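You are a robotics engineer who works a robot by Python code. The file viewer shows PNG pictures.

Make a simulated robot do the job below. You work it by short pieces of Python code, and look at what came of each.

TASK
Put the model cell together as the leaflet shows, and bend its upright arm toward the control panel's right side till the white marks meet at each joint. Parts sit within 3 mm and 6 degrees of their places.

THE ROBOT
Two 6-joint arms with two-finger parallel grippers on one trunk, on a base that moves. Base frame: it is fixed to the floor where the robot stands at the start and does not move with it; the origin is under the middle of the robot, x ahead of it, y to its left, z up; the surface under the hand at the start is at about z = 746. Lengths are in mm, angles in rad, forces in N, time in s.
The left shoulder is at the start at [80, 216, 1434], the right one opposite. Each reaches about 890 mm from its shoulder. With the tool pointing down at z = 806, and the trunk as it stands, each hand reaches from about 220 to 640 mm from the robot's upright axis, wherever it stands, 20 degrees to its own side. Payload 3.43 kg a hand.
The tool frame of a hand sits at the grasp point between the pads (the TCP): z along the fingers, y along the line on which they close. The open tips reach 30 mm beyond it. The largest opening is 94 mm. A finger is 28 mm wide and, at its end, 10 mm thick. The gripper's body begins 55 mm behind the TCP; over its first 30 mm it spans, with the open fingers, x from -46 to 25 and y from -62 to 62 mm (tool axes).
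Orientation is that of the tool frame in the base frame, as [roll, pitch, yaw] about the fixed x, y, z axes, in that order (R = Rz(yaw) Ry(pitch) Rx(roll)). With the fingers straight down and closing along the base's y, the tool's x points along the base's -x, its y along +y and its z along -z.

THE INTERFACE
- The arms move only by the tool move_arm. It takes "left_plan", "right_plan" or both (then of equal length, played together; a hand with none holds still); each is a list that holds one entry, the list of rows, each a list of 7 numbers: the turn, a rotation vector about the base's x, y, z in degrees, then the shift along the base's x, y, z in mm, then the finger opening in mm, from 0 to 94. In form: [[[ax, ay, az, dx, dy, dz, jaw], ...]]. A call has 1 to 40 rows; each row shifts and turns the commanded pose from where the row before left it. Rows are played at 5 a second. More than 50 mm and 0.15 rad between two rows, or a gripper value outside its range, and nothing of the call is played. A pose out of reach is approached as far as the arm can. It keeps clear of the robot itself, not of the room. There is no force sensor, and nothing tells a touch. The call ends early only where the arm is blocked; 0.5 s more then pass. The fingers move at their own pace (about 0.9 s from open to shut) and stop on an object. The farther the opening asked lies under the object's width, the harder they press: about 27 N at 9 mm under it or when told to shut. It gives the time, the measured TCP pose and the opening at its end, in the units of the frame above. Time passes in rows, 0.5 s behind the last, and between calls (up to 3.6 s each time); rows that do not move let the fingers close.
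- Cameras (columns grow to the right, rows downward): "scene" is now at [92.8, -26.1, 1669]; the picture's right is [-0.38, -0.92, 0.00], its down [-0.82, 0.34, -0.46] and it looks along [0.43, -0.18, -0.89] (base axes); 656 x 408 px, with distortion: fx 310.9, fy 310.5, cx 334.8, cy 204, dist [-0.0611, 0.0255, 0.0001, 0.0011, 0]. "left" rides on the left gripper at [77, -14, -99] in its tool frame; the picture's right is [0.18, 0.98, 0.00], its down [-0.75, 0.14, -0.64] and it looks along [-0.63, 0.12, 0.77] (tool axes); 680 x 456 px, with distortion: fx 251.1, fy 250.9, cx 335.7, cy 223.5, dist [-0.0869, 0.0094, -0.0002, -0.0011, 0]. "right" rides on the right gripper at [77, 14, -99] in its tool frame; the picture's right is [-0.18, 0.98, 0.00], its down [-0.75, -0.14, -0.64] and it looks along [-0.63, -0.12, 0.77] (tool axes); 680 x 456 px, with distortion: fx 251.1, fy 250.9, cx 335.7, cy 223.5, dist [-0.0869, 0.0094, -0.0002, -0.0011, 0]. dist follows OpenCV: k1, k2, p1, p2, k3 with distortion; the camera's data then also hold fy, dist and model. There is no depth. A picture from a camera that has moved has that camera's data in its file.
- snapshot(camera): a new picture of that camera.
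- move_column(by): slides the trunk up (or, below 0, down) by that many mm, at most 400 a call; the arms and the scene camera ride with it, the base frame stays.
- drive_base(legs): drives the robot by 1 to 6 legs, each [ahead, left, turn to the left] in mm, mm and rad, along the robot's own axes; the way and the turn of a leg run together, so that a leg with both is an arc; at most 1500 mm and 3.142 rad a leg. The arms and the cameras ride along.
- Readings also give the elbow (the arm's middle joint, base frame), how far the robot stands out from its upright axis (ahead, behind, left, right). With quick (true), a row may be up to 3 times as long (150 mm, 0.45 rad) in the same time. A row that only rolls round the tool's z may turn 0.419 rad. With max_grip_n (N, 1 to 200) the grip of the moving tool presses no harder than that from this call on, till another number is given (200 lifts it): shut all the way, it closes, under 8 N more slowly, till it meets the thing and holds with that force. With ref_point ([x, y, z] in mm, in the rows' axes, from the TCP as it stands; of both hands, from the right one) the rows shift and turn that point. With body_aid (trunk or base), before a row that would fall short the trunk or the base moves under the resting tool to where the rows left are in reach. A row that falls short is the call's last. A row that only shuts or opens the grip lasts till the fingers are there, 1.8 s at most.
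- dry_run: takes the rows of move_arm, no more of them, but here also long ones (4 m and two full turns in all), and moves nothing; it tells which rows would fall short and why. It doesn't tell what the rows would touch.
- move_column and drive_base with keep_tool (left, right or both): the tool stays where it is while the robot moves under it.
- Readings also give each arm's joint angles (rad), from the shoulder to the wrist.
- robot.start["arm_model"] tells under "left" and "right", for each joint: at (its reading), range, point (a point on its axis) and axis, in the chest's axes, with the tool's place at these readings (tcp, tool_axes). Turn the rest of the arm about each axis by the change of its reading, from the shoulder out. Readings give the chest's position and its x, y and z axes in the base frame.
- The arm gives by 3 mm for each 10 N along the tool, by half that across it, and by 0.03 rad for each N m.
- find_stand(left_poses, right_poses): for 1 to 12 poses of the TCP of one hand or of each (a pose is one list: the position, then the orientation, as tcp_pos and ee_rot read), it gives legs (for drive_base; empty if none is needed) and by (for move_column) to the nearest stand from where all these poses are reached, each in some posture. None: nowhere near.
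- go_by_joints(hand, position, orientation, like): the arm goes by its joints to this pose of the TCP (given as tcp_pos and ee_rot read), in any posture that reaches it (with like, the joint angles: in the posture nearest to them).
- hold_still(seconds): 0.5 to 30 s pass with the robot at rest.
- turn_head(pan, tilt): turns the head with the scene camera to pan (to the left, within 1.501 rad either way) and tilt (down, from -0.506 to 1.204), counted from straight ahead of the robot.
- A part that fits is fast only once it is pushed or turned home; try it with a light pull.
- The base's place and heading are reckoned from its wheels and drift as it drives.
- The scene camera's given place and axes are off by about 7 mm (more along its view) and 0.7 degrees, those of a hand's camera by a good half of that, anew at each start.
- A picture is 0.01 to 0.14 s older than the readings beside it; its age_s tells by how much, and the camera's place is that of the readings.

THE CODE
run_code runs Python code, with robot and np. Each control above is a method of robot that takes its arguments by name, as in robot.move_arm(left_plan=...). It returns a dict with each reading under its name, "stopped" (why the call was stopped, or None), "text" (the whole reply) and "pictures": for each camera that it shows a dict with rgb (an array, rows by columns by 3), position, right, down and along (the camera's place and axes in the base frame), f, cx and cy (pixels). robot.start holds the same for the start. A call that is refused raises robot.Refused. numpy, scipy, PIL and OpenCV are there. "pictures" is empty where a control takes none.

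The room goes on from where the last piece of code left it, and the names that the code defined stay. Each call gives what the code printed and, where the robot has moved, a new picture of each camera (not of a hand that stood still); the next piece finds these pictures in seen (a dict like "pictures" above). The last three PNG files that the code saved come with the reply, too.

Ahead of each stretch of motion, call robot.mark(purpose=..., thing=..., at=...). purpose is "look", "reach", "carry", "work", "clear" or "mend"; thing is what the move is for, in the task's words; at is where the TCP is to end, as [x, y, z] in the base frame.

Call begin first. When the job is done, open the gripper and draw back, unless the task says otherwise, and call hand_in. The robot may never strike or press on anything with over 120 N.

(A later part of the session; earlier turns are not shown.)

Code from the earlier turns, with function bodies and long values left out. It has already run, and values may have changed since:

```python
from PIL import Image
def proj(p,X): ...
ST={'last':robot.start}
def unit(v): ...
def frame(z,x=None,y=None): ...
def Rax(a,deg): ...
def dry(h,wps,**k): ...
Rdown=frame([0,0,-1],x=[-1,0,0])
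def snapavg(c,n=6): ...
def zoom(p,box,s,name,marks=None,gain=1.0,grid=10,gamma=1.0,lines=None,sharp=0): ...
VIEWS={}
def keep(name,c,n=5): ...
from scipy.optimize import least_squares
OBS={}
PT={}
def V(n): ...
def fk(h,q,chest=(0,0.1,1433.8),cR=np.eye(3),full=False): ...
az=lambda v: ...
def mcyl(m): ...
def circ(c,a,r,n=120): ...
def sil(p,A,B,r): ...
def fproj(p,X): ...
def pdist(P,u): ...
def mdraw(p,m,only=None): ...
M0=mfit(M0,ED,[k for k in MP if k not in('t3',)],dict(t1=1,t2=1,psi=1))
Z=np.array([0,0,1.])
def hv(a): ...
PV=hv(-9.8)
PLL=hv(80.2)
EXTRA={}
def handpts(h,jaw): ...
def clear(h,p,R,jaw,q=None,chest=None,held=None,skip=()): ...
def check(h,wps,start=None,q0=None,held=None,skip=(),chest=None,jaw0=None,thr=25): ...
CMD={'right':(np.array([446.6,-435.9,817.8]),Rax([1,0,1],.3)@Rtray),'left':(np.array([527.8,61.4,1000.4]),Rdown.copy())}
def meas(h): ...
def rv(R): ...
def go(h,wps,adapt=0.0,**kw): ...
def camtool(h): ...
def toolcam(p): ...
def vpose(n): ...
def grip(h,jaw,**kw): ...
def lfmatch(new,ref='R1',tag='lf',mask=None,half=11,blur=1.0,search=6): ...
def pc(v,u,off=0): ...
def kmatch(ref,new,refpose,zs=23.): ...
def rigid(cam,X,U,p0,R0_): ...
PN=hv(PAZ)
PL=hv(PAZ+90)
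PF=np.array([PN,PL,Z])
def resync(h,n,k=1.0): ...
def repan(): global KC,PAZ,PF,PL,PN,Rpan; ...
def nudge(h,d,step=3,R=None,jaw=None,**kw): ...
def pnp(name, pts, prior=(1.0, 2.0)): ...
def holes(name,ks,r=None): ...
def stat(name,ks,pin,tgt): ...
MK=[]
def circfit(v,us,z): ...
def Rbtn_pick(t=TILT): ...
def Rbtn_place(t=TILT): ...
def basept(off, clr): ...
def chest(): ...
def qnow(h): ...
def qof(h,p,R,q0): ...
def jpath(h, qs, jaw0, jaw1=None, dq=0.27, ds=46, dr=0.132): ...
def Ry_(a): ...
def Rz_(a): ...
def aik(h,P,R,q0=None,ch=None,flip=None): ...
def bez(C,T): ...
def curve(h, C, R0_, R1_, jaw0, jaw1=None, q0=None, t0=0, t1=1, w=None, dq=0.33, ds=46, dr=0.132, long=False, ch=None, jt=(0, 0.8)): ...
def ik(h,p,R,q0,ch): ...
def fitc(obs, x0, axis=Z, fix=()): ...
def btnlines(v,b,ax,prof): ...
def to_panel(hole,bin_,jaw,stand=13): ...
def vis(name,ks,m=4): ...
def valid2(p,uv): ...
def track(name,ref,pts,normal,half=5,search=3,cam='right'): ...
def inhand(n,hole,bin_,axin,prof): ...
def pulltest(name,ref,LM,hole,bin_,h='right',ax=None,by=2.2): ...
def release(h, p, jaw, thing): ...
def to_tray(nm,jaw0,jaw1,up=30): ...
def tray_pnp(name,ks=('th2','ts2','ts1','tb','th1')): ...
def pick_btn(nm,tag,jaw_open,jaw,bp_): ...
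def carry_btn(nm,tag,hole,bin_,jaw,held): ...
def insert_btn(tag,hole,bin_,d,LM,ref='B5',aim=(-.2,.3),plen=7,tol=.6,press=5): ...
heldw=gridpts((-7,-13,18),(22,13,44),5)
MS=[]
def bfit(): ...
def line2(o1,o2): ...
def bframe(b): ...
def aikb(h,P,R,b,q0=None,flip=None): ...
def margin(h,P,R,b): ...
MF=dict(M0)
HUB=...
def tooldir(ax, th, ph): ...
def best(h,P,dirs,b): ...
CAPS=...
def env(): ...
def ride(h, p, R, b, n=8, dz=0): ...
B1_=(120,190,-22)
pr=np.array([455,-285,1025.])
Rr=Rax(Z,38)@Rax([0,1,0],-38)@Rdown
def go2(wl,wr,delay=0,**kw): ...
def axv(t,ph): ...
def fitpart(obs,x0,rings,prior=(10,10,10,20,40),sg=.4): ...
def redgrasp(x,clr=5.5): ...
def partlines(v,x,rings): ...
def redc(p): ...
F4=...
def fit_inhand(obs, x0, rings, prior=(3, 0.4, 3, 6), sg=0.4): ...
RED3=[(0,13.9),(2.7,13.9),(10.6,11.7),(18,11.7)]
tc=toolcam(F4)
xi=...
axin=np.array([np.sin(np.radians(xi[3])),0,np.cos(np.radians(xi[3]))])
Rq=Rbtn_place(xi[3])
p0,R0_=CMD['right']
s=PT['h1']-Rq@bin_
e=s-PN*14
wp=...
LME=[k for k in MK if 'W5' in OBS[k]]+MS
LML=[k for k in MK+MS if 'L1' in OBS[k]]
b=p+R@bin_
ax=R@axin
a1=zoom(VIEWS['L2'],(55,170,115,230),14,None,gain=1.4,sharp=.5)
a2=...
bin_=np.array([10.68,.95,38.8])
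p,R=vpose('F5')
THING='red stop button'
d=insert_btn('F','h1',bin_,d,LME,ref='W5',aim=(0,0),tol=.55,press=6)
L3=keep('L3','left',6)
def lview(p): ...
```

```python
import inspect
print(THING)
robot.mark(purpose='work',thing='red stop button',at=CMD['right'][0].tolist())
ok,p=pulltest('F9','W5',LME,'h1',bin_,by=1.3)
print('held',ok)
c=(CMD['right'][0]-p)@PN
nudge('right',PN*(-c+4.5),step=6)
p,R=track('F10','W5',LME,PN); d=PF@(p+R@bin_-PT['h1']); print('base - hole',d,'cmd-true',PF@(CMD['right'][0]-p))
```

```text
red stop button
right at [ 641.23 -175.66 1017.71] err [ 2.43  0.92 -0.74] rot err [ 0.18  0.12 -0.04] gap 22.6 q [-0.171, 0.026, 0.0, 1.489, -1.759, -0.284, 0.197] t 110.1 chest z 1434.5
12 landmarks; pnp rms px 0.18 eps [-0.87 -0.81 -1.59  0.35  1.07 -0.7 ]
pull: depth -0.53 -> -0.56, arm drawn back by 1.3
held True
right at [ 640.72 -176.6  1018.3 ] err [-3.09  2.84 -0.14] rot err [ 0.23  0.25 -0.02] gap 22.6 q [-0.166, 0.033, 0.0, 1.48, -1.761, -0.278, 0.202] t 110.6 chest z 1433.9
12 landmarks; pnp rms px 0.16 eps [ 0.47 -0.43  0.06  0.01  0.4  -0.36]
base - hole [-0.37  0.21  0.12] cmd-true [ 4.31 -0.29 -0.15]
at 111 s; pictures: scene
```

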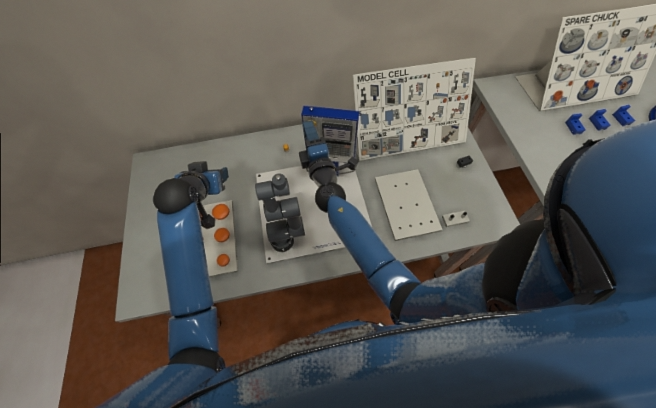

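```python
robot.mark(purpose='clear',thing='red stop button',at=(p-PN*26-PL*3).tolist())
release('right',p+PN*0.8,38,'red')
a=keep('F11','right',4); b=keep('L4','left',4)
im1=inhand('F11','h1',bin_,np.array([np.sin(np.radians(23)),0,np.cos(np.radians(23))]),[(0,13.9),(18,11.7)]) if False else zoom(a,(270,110,410,230),6,None,gain=2)
im2=lview(b)
print(type(im1))
def side(ims,name):
    ims=[np.array(i) for i in ims]; H=max(i.shape[0] for i in ims); Image.fromarray(np.hstack([np.pad(i,((0,H-i.shape[0]),(0,6),(0,0))) for i in ims])).save(name)
side([im1,im2],'a.png')
```

```text
released 37.4
<class 'numpy.ndarray'>
at 112 s; pictures: scene, right, a.png
```

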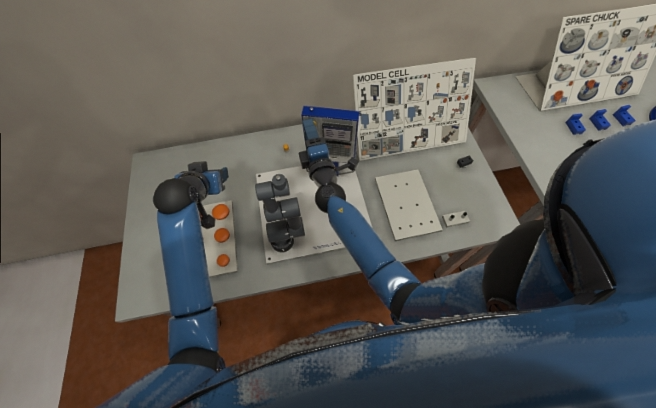

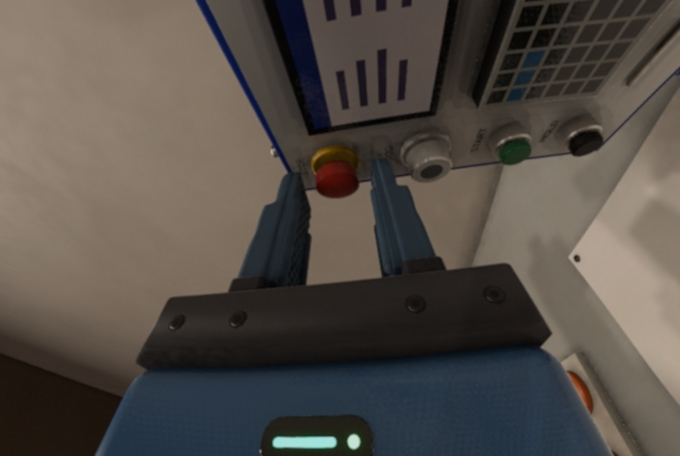

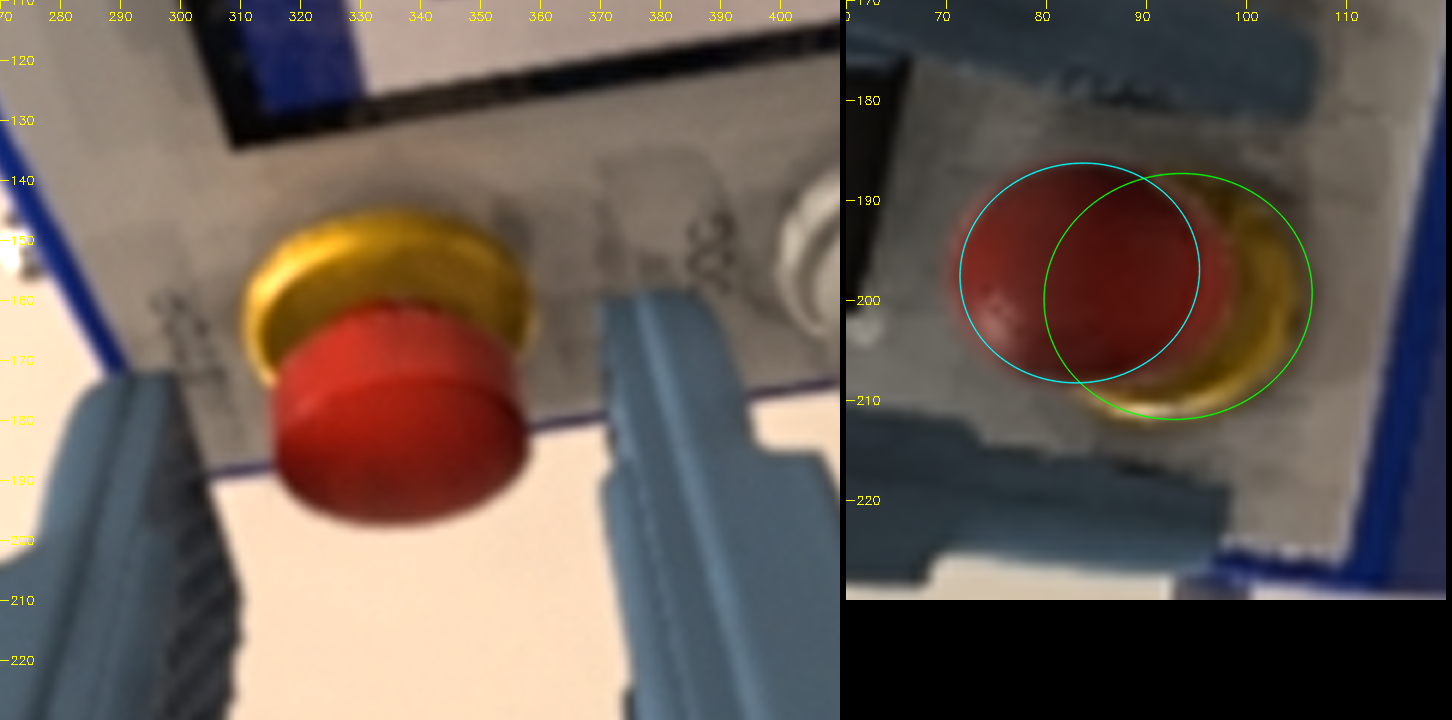

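```python
p0,R0=CMD['right']; print(p0,pr,Rr,B1_)
p1=p0-PN*26-PL*3
w=[(p1,R0,38,26)]+curve('right',[p1,p1-PN*60-PL*15,pr+np.array([40,30,0.]),pr],R0,Rr,38,t0=.15)
q=check('right',w,thr=40)
ride('right',pr,Rr,B1_,dz=-150); ride('left',*CMD['left'],B1_,dz=-150)
```

```text
[ 640.91 -177.45 1018.59] [ 455. -285. 1025.] [[-0.62 -0.62  0.49]
 [-0.49  0.79  0.38]
 [-0.62  0.   -0.79]] (120, 190, -22)
curve 13 rows, bow [ 0.02  0.01 -0.1 ] pen 0.00
15 rows; max dq/row 0.35; limit margin 0.29; q end [ 0.49 -0.06 -0.    2.12  0.61 -1.72 -0.96] 
  near: [((-7.6, 0), ('finger', 'btn')), ((12.8, 0), ('finger', 'panel')), ((22.8, 0), ('finger', 'keys')), ((26.0, 0), ('finger', 'peg')), ((32.3, 2), ('body', 'eA')), ((37.0, 1), ('wrist', 'eA'))]
right q [ 0.49 -0.06 -0.    2.12  0.61 -1.72 -0.96] ends at [ 435.11 -244.69  875.  ] [(91, ('finger', 'table')), (101, ('finger', 'panel')), (102, ('finger', 'keys')), (103, ('finger', 'eA')), (105, ('finger', 'sB'))]
left q [-0.17  0.15 -0.    1.8   0.12 -1.18 -0.16] ends at [723.04  54.21 870.  ] [(66, ('body', 'wA')), (69, ('finger', 'wA')), (74, ('body', 'fo')), (77, ('finger', 'fo')), (85, ('finger', 'eB'))]
at 112 s; pictures: none, as the robot has not moved
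```

```python
robot.mark(purpose='clear',thing='red stop button',at=pr.tolist())
go('right',w)
a=keep('R22','right',4); b=keep('L5','left',4); s=keep('S22','scene',6)
side([zoom(s,(290,90,380,180),7,None,gain=1.3),lview(b)],'a.png')
```

```text
right at [ 456.49 -285.5  1026.11] err [ 1.49 -0.5   1.11] rot err [0.29 0.18 0.17] gap 37.4 q [0.49, -0.056, 0.0, 2.117, 0.611, -1.728, -0.951] t 115.7 chest z 1433.8
at 116 s; pictures: scene, right, a.png
```

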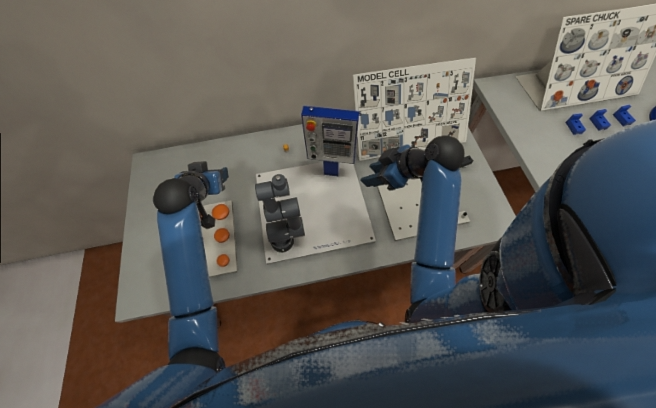

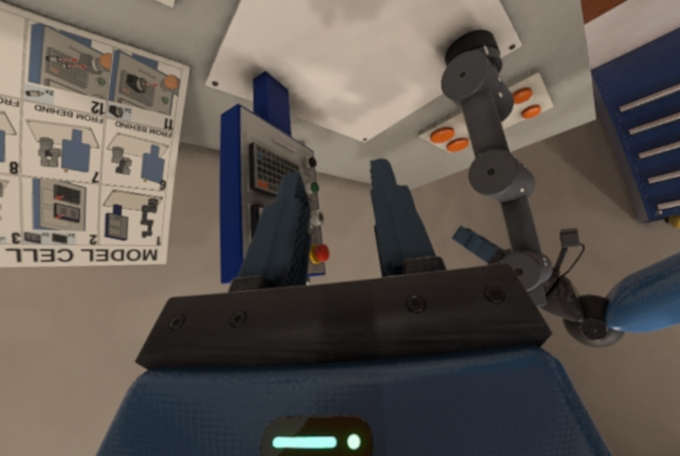

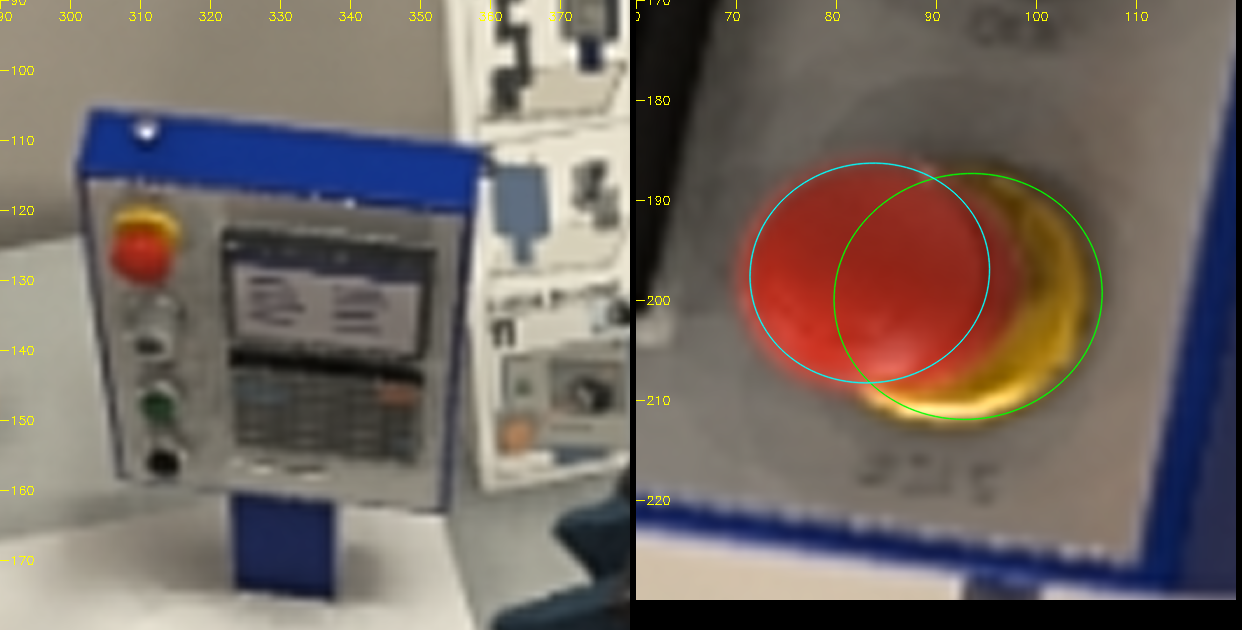

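```python
a=VIEWS['R22']; v=V('R22')
im=zoom(a,(420,15,580,310),4,None,gain=2.0,grid=20)
im2=zoom(a,(420,15,580,310),4,None,gain=2.0,grid=20,lines=mdraw(v,M0))
side([im,im2],'a.png')
print({k:list(OBS[k]) for k in ('hS','hE','pFL','pFR','pNL','pNR','peg','beac') if k in OBS})
```

```text
{'hS': ['R21'], 'hE': ['R21'], 'pFL': ['S3', 'R3', 'R0', 'L0b', 'S8', 'SB1', 'L1', 'R21', 'S21'], 'pFR': ['R0', 'R21'], 'pNL': ['S3', 'L0b', 'S8', 'SB1', 'R21', 'S21'], 'pNR': ['S3', 'S8', 'B1', 'SB1', 'S21'], 'peg': ['S3', 'R0'], 'beac': ['B5', 'S3', 'L1']}
at 116 s; pictures: a.png
```

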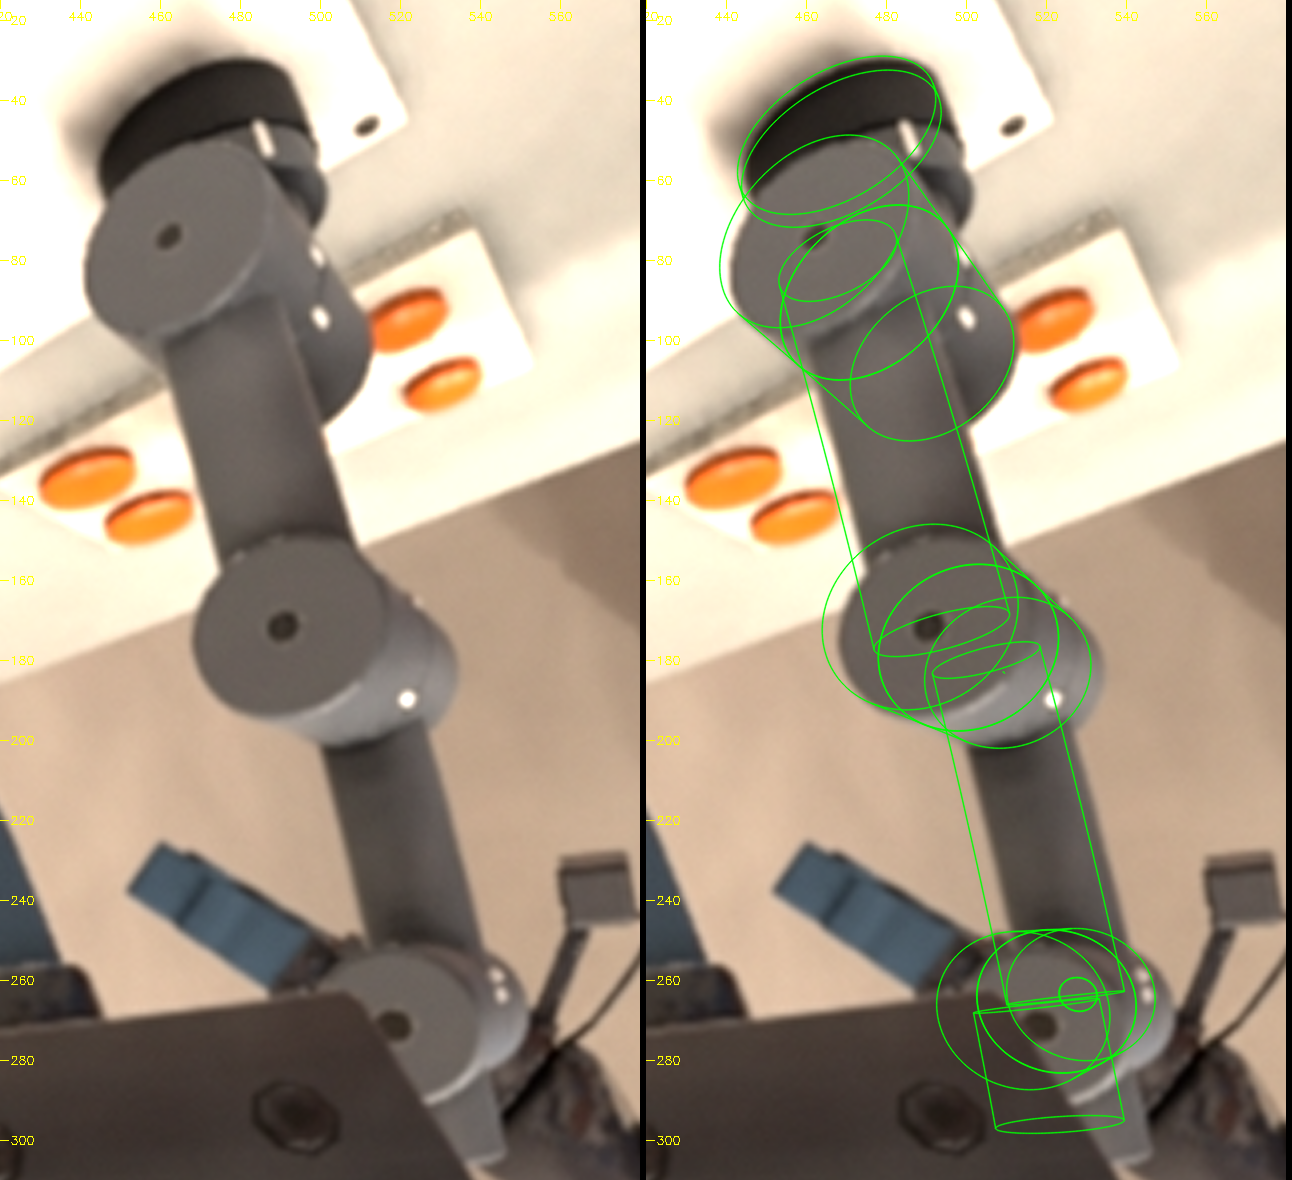

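```python
r=ST['last']; print({k:v for k,v in r.items() if k not in('pictures','text')})
_aik0=aik; _fk0=fk
def chestR():
    A=np.array(ST['last']['chest axes'],float); return Rax(Z,np.degrees(np.arctan2(A[0,1]-A[1,0],A[0,0]+A[1,1])))
BOV={}
def cR_(): return BOV.get('R',None) if BOV.get('R',None) is not None else chestR()
def aik(h,P,R,q0=None,ch=None,flip=None):
    ch=chest() if ch is None else np.array(ch); Rb=cR_()
    return _aik0(h,(np.atleast_2d(P)-ch)@Rb,Rb.T@np.reshape(R,(-1,3,3)),q0,np.zeros(3),flip)
def aikb(h,P,R,b,q0=None,flip=None):
    c,Rb=bframe(b); return _aik0(h,(np.atleast_2d(P)-c)@Rb,Rb.T@np.reshape(R,(-1,3,3)),q0,np.zeros(3),flip)
def fk(h,q,chest=None,cR=None,full=False):
    return _fk0(h,q,np.array(ST['last']['chest position']) if chest is None else chest,cR_() if cR is None else cR,full)
print(aik('right',*CMD['right'],qnow('right')),qnow('right'))
def Rlean(a,lean): return Rax(Z,a)@Rax(np.array([0,1.,0]),-lean)@Rdown
print(Rlean(38,38)-Rr)
bc=np.array([830,-128.5,762.])
for dz in(-100,-130,-150,-180):
    for a,l_ in((-41,45),(-41,55),(-41,35)):
        print(dz,a,l_,margin('left',bc,Rlean(a,l_),(*B1_,1434+dz)))
print(EXTRA.keys()); print(CAPS)
```

```text
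{'stopped': None, 'time_s': 115.7, 'left_tcp_pos': [611.2, 99.8, 1018.5], 'left_ee_rot': [3.139, 0.786, 2.811], 'left_finger_gap': 43.6, 'left_joint angles': [-0.175, 0.148, 0.0, 1.803, 0.115, -1.173, -0.155], 'left_elbow': [167.2, 199.6, 1080.8], 'right_tcp_pos': [457.1, -285.7, 1025.2], 'right_ee_rot': [3.133, 0.665, -2.479], 'right_finger_gap': 37.4, 'right_joint angles': [0.49, -0.056, 0.0, 2.117, 0.611, -1.728, -0.951], 'right_elbow': [94.3, -224.8, 1070.4], "right joints allow a turn about the tool's z of": [3.84, -1.92], 'trunk travel left (down, up)': [-765.0, 75.0], 'robot x, y, heading': [0.4, -0.1, 0.001], 'stands out': [650.0, 332.0, 304.0, 425.0], 'chest position': [0.5, 0.1, 1433.8], 'chest axes': [[1.0, 0.0, -0.0004], [0.0, 1.0, 0.0004], [0.0004, -0.0004, 1.0]], 'head pan, tilt': [-0.394, 1.091]}
[[ 0.49 -0.06 -0.    2.12  0.61 -1.72 -0.96]] [ 0.49 -0.06  0.    2.12  0.61 -1.73 -0.95]
[[0. 0. 0.]
 [0. 0. 0.]
 [0. 0. 0.]]
-100 -41 45 (np.float64(-0.4933765109882125), array([[-0.34,  0.85, -0.  , -0.29, -0.02, -0.28,  0.02]]))
-100 -41 55 (np.float64(-0.48199515422281675), array([[-0.34,  0.8 , -0.  , -0.28, -0.11, -0.06,  0.12]]))
-100 -41 35 (np.float64(-0.554365798284471), array([[-0.34,  0.89, -0.  , -0.35, -0.01, -0.5 ,  0.01]]))
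-130 -41 45 (np.float64(-0.3871932009249937), array([[-0.34,  0.88, -0.  , -0.19, -0.02, -0.31,  0.02]]))
-130 -41 55 (np.float64(-0.36876107192775726), array([[-0.34,  0.83, -0.  , -0.17, -0.07, -0.09,  0.08]]))
-130 -41 35 (np.float64(-0.45409878860050595), array([[-0.34,  0.93, -0.  , -0.25, -0.01, -0.53,  0.01]]))
-150 -41 45 (np.float64(-0.3206972357681677), array([[-0.34,  0.9 , -0.  , -0.12, -0.02, -0.34,  0.02]]))
-150 -41 55 (np.float64(-0.29756459194970347), array([[-0.34,  0.85, -0.  , -0.1 , -0.06, -0.11,  0.06]]))
-150 -41 35 (np.float64(-0.3915470236965147), array([[-0.34,  0.95, -0.  , -0.19, -0.01, -0.56,  0.01]]))
-180 -41 45 (np.float64(-0.227392650360907), array([[-0.34,  0.94, -0.  , -0.03, -0.01, -0.37,  0.02]]))
-180 -41 55 (np.float64(0.09262703283923418), array([[-0.34,  0.85, -0.  ,  0.29, -0.03, -0.19,  0.04]]))
-180 -41 35 (np.float64(-0.30415873866850746), array([[-0.34,  0.99, -0.  , -0.1 , -0.01, -0.6 ,  0.01]]))
dict_keys(['keys', 'cups', 'btn', 'peg'])
{'w1': array([492.31, 182.87, 753.6 ]), 'w2': array([506.61, 265.65, 753.6 ]), 'e1': array([576.07, 168.4 , 753.6 ]), 'e2': array([590.37, 251.18, 753.6 ]), 's1': array([659.83, 153.94, 753.6 ]), 's2': array([674.13, 236.71, 753.6 ])}
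at 116 s; pictures: none, as the robot has not moved
```

```python
def pick_b(a,l_): return np.array([830,-128.5,776.])-hv(a)*12,Rlean(a,l_)
for b in [(120,190,-22),(150,190,-22),(150,170,-25),(150,200,-30),(150,150,-20),(145,120,-20)]:
    print(b,'v %.0f l %.0f'%(np.r_[b[:2],0]@PV,np.r_[b[:2],0]@PLL))
    sh=np.r_[b[:2],0]+Rax(Z,b[2])@np.array([80,216,0.]); a=az(np.array([830,-128.5,0])-sh)
    for dz in(-100,-130,-160,-190):
        m,q=margin('left',*pick_b(a,48),(*b,1434+dz)); print('  ',dz,'az %.0f'%a,'%.2f'%m,q[0])
print(MF, HUB)
```

```text
(120, 190, -22) v 86 l 208
   -100 az -41 -0.37 [-0.34  0.84 -0.   -0.17  0.   -0.22 -0.  ]
   -130 az -41 -0.27 [-0.34  0.87 -0.   -0.07  0.   -0.25 -0.  ]
   -160 az -41 0.26 [-0.34  0.8  -0.    0.46  0.   -0.42 -0.  ]
   -190 az -41 0.51 [-0.34  0.72 -0.    0.71  0.   -0.59 -0.  ]
(150, 190, -22) v 115 l 213
   -100 az -43 -0.27 [-0.36  0.82 -0.   -0.07  0.   -0.2  -0.  ]
   -130 az -43 0.30 [-0.36  0.72 -0.    0.5   0.   -0.38 -0.  ]
   -160 az -43 0.55 [-0.36  0.64 -0.    0.75  0.   -0.55 -0.  ]
   -190 az -43 0.70 [-0.36  0.61 -0.    0.9   0.   -0.67 -0.  ]
(150, 170, -25) v 119 l 193
   -100 az -42 0.34 [-0.29  0.64 -0.    0.54  0.   -0.35 -0.  ]
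   -130 az -42 0.59 [-0.29  0.57 -0.    0.79  0.   -0.51 -0.  ]
   -160 az -42 0.75 [-0.29  0.53 -0.    0.95  0.   -0.64 -0.  ]
   -190 az -42 0.87 [-0.29  0.51 -0.    1.07  0.   -0.75 -0.  ]
(150, 200, -30) v 114 l 223
   -100 az -43 0.34 [-0.23  0.65 -0.    0.54  0.   -0.35 -0.  ]
   -130 az -43 0.58 [-0.23  0.57 -0.    0.78  0.   -0.51 -0.  ]
   -160 az -43 0.74 [-0.23  0.53 -0.    0.94  0.   -0.64 -0.  ]
   -190 az -43 0.87 [-0.23  0.51 -0.    1.07  0.   -0.74 -0.  ]
(150, 150, -20) v 122 l 173
   -100 az -41 0.22 [-0.36  0.71 -0.    0.42  0.   -0.29 -0.  ]
   -130 az -41 0.52 [-0.36  0.6  -0.    0.72  0.   -0.49 -0.  ]
   -160 az -41 0.70 [-0.36  0.56 -0.    0.9   0.   -0.62 -0.  ]
   -190 az -41 0.83 [-0.36  0.54 -0.    1.03  0.   -0.73 -0.  ]
(145, 120, -20) v 122 l 143
   -100 az -38 0.45 [-0.32  0.59 -0.    0.65  0.   -0.4  -0.  ]
   -130 az -38 0.65 [-0.32  0.53 -0.    0.85  0.   -0.54 -0.  ]
   -160 az -38 0.80 [-0.32  0.5  -0.    1.    0.   -0.66 -0.  ]
   -190 az -38 0.92 [-0.32  0.48 -0.    1.12  0.   -0.76 -0.  ]
{'bx': 486.69564233161225, 'by': -6.62471474685968, 'psi': -54.8, 'z1': 837.0335490350797, 'L1': 125.12498914694174, 'L2': 104.82359378185686, 'L3': 31.23046513820291, 't1': 30, 't2': 75, 't3': -15, 'rB': 35.575779267465215, 'zB': 758.5241797239804, 'rS': 28.832542958905826, 'rE': 24.85925203323065, 'rW': 20.148606521898778, 'rU': 17.60355890939305, 'rF': 15.301848586464418, 'rH': 15.058258538947618, 'a1': 31.14242056695568, 'a0': -30.319599843899223, 'b0': -73.42005898636164, 'c0': -74.1578571778614, 'c1': -30.7740496053611, 'd1': 13.043484997548308, 'e1': 10.194228894278904, 'e0': -22.76830553137684, 'f0': -60.190299915489256, 'tU': -52.75331859133982, 'tF': -8.695849006166513, 'tH': -43.96413410503629, 'rh': 5.136399671132749} {'sL': (array([512.03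,  11.24, 837.03]), array([-0.82, -0.58, -0.  ])), 'eL': (array([533.38, -50.25, 945.39]), array([-0.82, -0.58, -0.  ])), 'wL': (array([ 589.29, -134.72,  918.26]), array([-0.82, -0.58, -0.  ])), 'sR': (array([426.64, -48.99, 837.03]), array([0.82, 0.58, 0.  ])), 'eR': (array([ 462.29, -100.4 ,  945.39]), array([0.82, 0.58, 0.  ])), 'wR': (array([ 532.09, -175.07,  918.26]), array([0.82, 0.58, 0.  ]))}
at 116 s; pictures: none, as the robot has not moved
```

```python
def tilt_dirs(ax,lean,n=24):
    e1=unit(np.cross(ax,Z)); e2=np.cross(e1,ax); t=np.linspace(0,2*np.pi,n,endpoint=False)
    return [(np.degrees(a),np.cos(np.radians(lean))*ax-np.sin(np.radians(lean))*(np.cos(a)*e2+np.sin(a)*e1)) for a in t]
def best_cap(h,hub,lean,b):
    c,ax=HUB[hub]; best=(-9,)
    for a,z in tilt_dirs(ax,lean):
        if 100<a<260: continue
        y=np.cross(ax,z)
        for sg in(1,-1):
            R=frame(z,y=sg*y); m,q=margin(h,c-z*30-ax*45,R,b)
            if m>best[0]: best=(round(m,2),round(a),sg,q[0])
    return best
for b in [(120,190,-22),(150,170,-25),(150,200,-30),(160,230,-35),(145,120,-20)]:
    print(b)
    for dz in(-100,-200):
        B=(*b,1434+dz)
        print('  ',dz,[(k,best_cap('left' if k[1]=='L' else 'right',k,25,B)[:2]) for k in HUB])
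        shr=np.r_[b[:2],0]+Rax(Z,b[2])@np.array([80,-216,0.])
        print('      tray R',[round(margin('right',CAPS[k]+Z*35,Rlean(az(CAPS[k]-shr),25),B)[0],2) for k in CAPS],'blk',round(margin('right',np.array([515,-690,785.]),Rlean(az(np.array([528,-708,0])-shr),55),B)[0],2))
```

```text
(120, 190, -22)
   -100 [('sL', (np.float64(0.25), 75)), ('eL', (np.float64(0.33), 90)), ('wL', (np.float64(0.45), 75)), ('sR', (np.float64(0.57), 330)), ('eR', (np.float64(0.51), 270)), ('wR', (np.float64(0.79), 270))]
      tray R [np.float64(0.75), np.float64(0.78), np.float64(0.79), np.float64(0.85), np.float64(0.89), np.float64(0.67)] blk -0.52
   -200 [('sL', (np.float64(0.21), 90)), ('eL', (np.float64(0.33), 90)), ('wL', (np.float64(0.43), 90)), ('sR', (np.float64(0.42), 270)), ('eR', (np.float64(0.19), 270)), ('wR', (np.float64(0.47), 270))]
      tray R [np.float64(0.44), np.float64(0.47), np.float64(0.48), np.float64(0.54), np.float64(0.58), np.float64(0.66)] blk 0.15
(150, 170, -25)
   -100 [('sL', (np.float64(0.2), 75)), ('eL', (np.float64(0.3), 90)), ('wL', (np.float64(0.42), 90)), ('sR', (np.float64(0.53), 345)), ('eR', (np.float64(0.48), 270)), ('wR', (np.float64(0.73), 270))]
      tray R [np.float64(0.75), np.float64(0.72), np.float64(0.78), np.float64(0.84), np.float64(0.87), np.float64(0.72)] blk -0.39
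   -200 [('sL', (np.float64(0.17), 90)), ('eL', (np.float64(0.31), 90)), ('wL', (np.float64(0.42), 90)), ('sR', (np.float64(0.35), 270)), ('eR', (np.float64(0.16), 270)), ('wR', (np.float64(0.41), 270))]
      tray R [np.float64(0.43), np.float64(0.47), np.float64(0.48), np.float64(0.54), np.float64(0.56), np.float64(0.65)] blk 0.55
(150, 200, -30)
   -100 [('sL', (np.float64(0.25), 75)), ('eL', (np.float64(0.35), 90)), ('wL', (np.float64(0.46), 75)), ('sR', (np.float64(0.59), 330)), ('eR', (np.float64(0.53), 270)), ('wR', (np.float64(0.81), 270))]
      tray R [np.float64(0.75), np.float64(0.71), np.float64(0.78), np.float64(0.82), np.float64(0.88), np.float64(0.7)] blk -0.58
   -200 [('sL', (np.float64(0.22), 90)), ('eL', (np.float64(0.36), 90)), ('wL', (np.float64(0.46), 90)), ('sR', (np.float64(0.46), 270)), ('eR', (np.float64(0.21), 270)), ('wR', (np.float64(0.49), 270))]
      tray R [np.float64(0.43), np.float64(0.47), np.float64(0.48), np.float64(0.54), np.float64(0.57), np.float64(0.65)] blk -0.25
(160, 230, -35)
   -100 [('sL', (np.float64(0.3), 75)), ('eL', (np.float64(0.41), 90)), ('wL', (np.float64(0.51), 75)), ('sR', (np.float64(0.66), 270)), ('eR', (np.float64(0.59), 270)), ('wR', (np.float64(0.83), 270))]
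      tray R [np.float64(0.74), np.float64(0.69), np.float64(0.78), np.float64(0.79), np.float64(0.88), np.float64(0.74)] blk -0.77
   -200 [('sL', (np.float64(0.28), 90)), ('eL', (np.float64(0.41), 90)), ('wL', (np.float64(0.51), 90)), ('sR', (np.float64(0.52), 270)), ('eR', (np.float64(0.27), 270)), ('wR', (np.float64(0.58), 270))]
      tray R [np.float64(0.43), np.float64(0.46), np.float64(0.48), np.float64(0.53), np.float64(0.57), np.float64(0.64)] blk -0.44
(145, 120, -20)
   -100 [('sL', (np.float64(0.1), 75)), ('eL', (np.float64(0.2), 90)), ('wL', (np.float64(0.34), 75)), ('sR', (np.float64(0.49), 0)), ('eR', (np.float64(0.38), 270)), ('wR', (np.float64(0.65), 270))]
      tray R [np.float64(0.75), np.float64(0.71), np.float64(0.79), np.float64(0.84), np.float64(0.88), np.float64(0.62)] blk 0.34
   -200 [('sL', (np.float64(0.06), 90)), ('eL', (np.float64(0.21), 90)), ('wL', (np.float64(0.34), 90)), ('sR', (np.float64(0.22), 270)), ('eR', (np.float64(0.1), 270)), ('wR', (np.float64(0.32), 270))]
      tray R [np.float64(0.44), np.float64(0.5), np.float64(0.49), np.float64(0.56), np.float64(0.57), np.float64(0.68)] blk 0.92
at 116 s; pictures: none, as the robot has not moved
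```

```python
B1_=(138,190,-24)
def leg(b):
    t=np.radians(b[2]); A=np.array([[np.sin(t),-(1-np.cos(t))],[1-np.cos(t),np.sin(t)]])/t; return [*map(float,np.linalg.solve(A,b[:2])),float(t)]
print(leg(B1_), np.r_[B1_[:2],0]@PV, np.r_[B1_[:2],0]@PLL)
ride('right',*CMD['right'],B1_,dz=-140); ride('left',*CMD['left'],B1_,dz=-140)
sh=np.r_[B1_[:2],0]+Rax(Z,B1_[2])@np.array([80,216,0.]); a=az(np.array([830,-128.5,0])-sh); print(a)
for dz in(-120,-140,-160): print(margin('left',*pick_b(a,45),(*B1_,1434+dz)))
# the beacon in the views so far
ims=[]
for n in('L5','L1','B5','S22'):
    u=proj(V(n),PT['beac'])[0]; ims.append(zoom(VIEWS[n],(u[0]-15,u[1]-20,u[0]+15,u[1]+20),10,None,gain=1.3,marks=[u]))
side(ims,'a.png'); print(PT['beac'])
```

```text
[96.18278184064195, 216.11638335042764, -0.4188790204786391] 103.64648514917546 210.71641159677563
right q [ 0.49 -0.06 -0.    2.12  0.61 -1.72 -0.96] ends at [ 437.74 -255.43  885.  ] [(101, ('finger', 'panel')), (101, ('finger', 'table')), (102, ('finger', 'keys')), (113, ('finger', 'eA')), (116, ('finger', 'sB'))]
left q [-0.17  0.15 -0.    1.8   0.12 -1.18 -0.16] ends at [735.94  33.25 880.  ] [(66, ('body', 'wA')), (69, ('finger', 'wA')), (74, ('body', 'fo')), (77, ('finger', 'fo')), (85, ('finger', 'eB'))]
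-42.303442629977646
(np.float64(-0.207666108006265), array([[-0.32,  0.86, -0.  , -0.01,  0.  , -0.29, -0.  ]]))
(np.float64(0.3605815696059252), array([[-0.32,  0.72, -0.  ,  0.56,  0.  , -0.5 , -0.  ]]))
(np.float64(0.5139231201598258), array([[-0.32,  0.68, -0.  ,  0.71,  0.  , -0.6 , -0.  ]]))
[ 830.22 -128.65  764.12]
at 116 s; pictures: a.png
```

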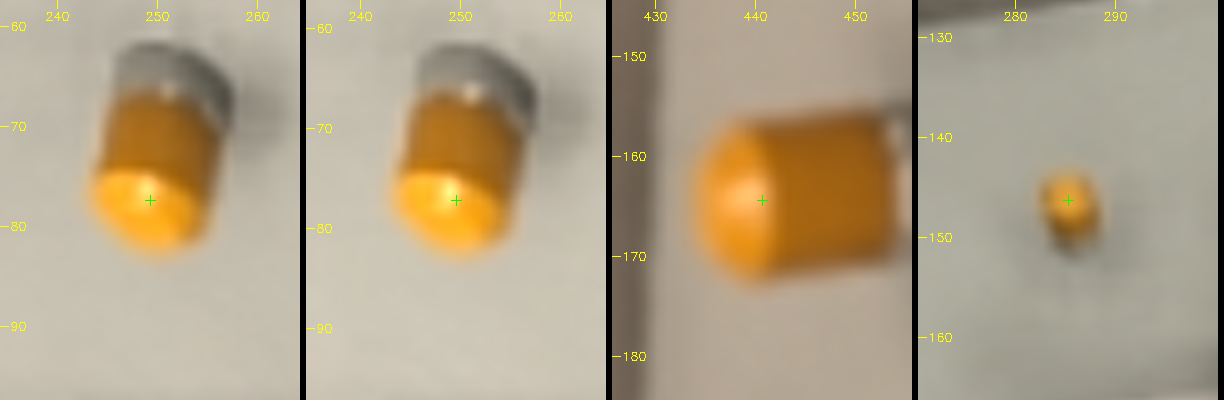

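```python
OLD=list(VIEWS); rb0=np.array(ST['last']['robot x, y, heading']); CMD0={h:CMD[h] for h in CMD}
robot.mark(purpose='reach',thing='amber beacon',at=[821,-120.6,776])
r=robot.drive_base(legs=[leg(B1_)]); ST['last']=r; print(r['text'])
rb=np.array(r['robot x, y, heading']); Rb=Rax(Z,np.degrees(rb[2]))
for h in CMD:
    CMD[h]=(Rb@CMD0[h][0]+np.r_[rb[:2],0],Rb@CMD0[h][1]); pm,Rm=meas(h); print(h,CMD[h][0],pm-CMD[h][0],rv(Rm@CMD[h][1].T))
```

```text
time_s: 118.0
left_tcp_pos: [733.5, 23.1, 1018.6]
left_ee_rot: [3.138, 0.786, 2.386]
left_finger_gap: 43.6
left_joint angles: [-0.175, 0.148, 0.0, 1.803, 0.115, -1.173, -0.155]
left_elbow: [372.4, 296.0, 1083.3]
right_tcp_pos: [433.5, -264.5, 1024.2]
right_ee_rot: [3.134, 0.66, -2.906]
right_finger_gap: 37.4
right_joint angles: [0.489, -0.058, 0.0, 2.119, 0.607, -1.726, -0.951]
right_elbow: [127.5, -60.8, 1071.1]
trunk travel left (down, up): [-765.0, 75.0]
robot x, y, heading: [136.0, 183.4, -0.429]
stands out: [650.0, 394.0, 366.0, 423.0]
chest position: [137.3, 184.0, 1434.5]
chest axes: [[0.9105, -0.4135, -0.0006], [0.4135, 0.9105, -0.0007], [0.0008, 0.0004, 1.0]]
head pan, tilt: [-0.394, 1.091]
right [ 431.22 -265.04 1025.  ] [ 1.84  0.76 -0.11] [0.14 0.19 0.29]
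left [ 732.32   20.6  1020.  ] [ 0.69  2.08 -1.84] [ 0.02 -0.13  0.42]
at 118 s; pictures: scene, right, left
```

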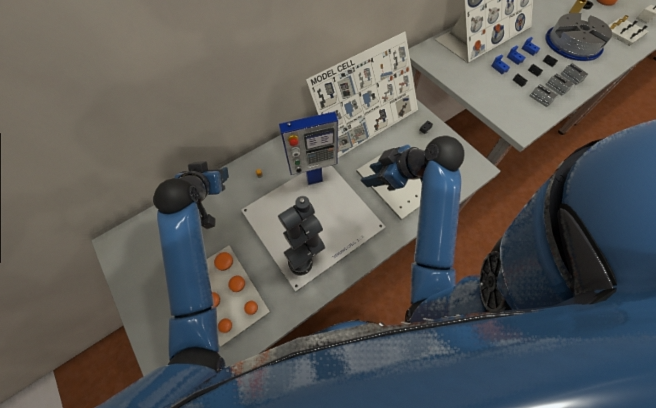

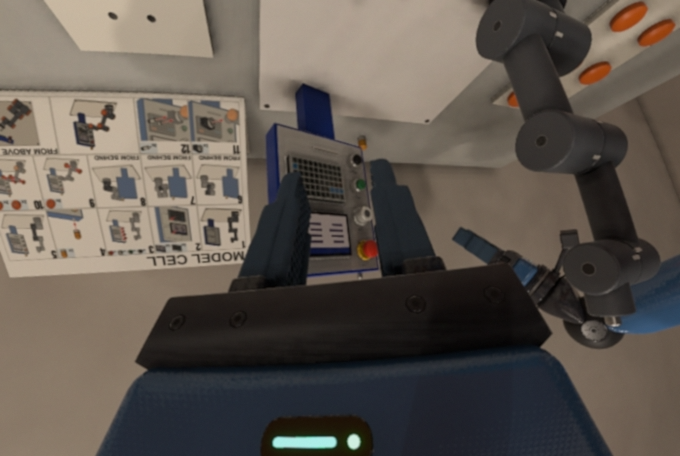

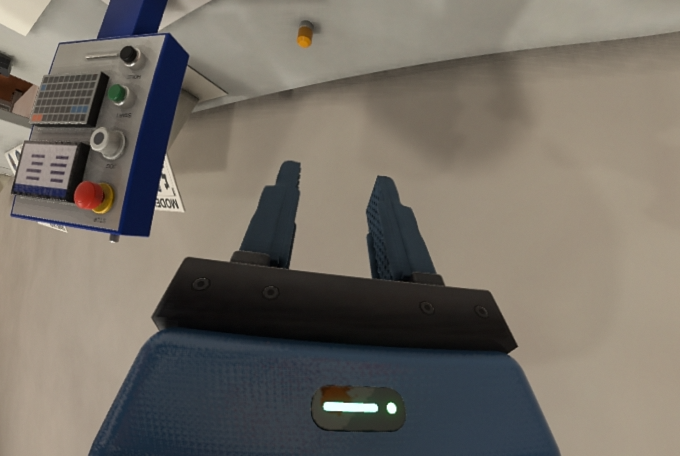

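```python
keep('SN1','scene',8); keep('RN1','right',6); keep('LN1','left',6)
ks=['pFL','pFR','pNL','pNR','th1','th2','ts1','ts2','tb','tg','tw','peg','beac']
zoom(VIEWS['SN1'],(190,90,450,320),4.5,'a.png',marks=proj(V('SN1'),[PT[k] for k in ks]),grid=20)
zoom(VIEWS['RN1'],(60,0,460,290),3,'b.png',marks=proj(V('RN1'),[PT[k] for k in ks+MK+MS]),grid=20,gain=1.5)
zoom(VIEWS['LN1'],(0,0,330,260),4,'c.png',marks=proj(V('LN1'),[PT[k] for k in ks+MK+MS]),grid=20,gain=1.3)
print(LML,MK,MS)
```

```text
['mk21', 'mk23', 'mk25', 'mk51', 'mk53', 'mk55', 'mk71', 'mk73', 'mk75', 'mk91', 'mk93', 'ms0', 'ms1', 'ms2', 'ms3', 'ms4', 'ms5', 'ms6'] ['mk01', 'mk03', 'mk05', 'mk21', 'mk23', 'mk25', 'mk51', 'mk53', 'mk55', 'mk71', 'mk73', 'mk75', 'mk91', 'mk93', 'mk95'] ['ms0', 'ms1', 'ms2', 'ms3', 'ms4', 'ms5', 'ms6']
at 118 s; pictures: a.png, b.png, c.png
```

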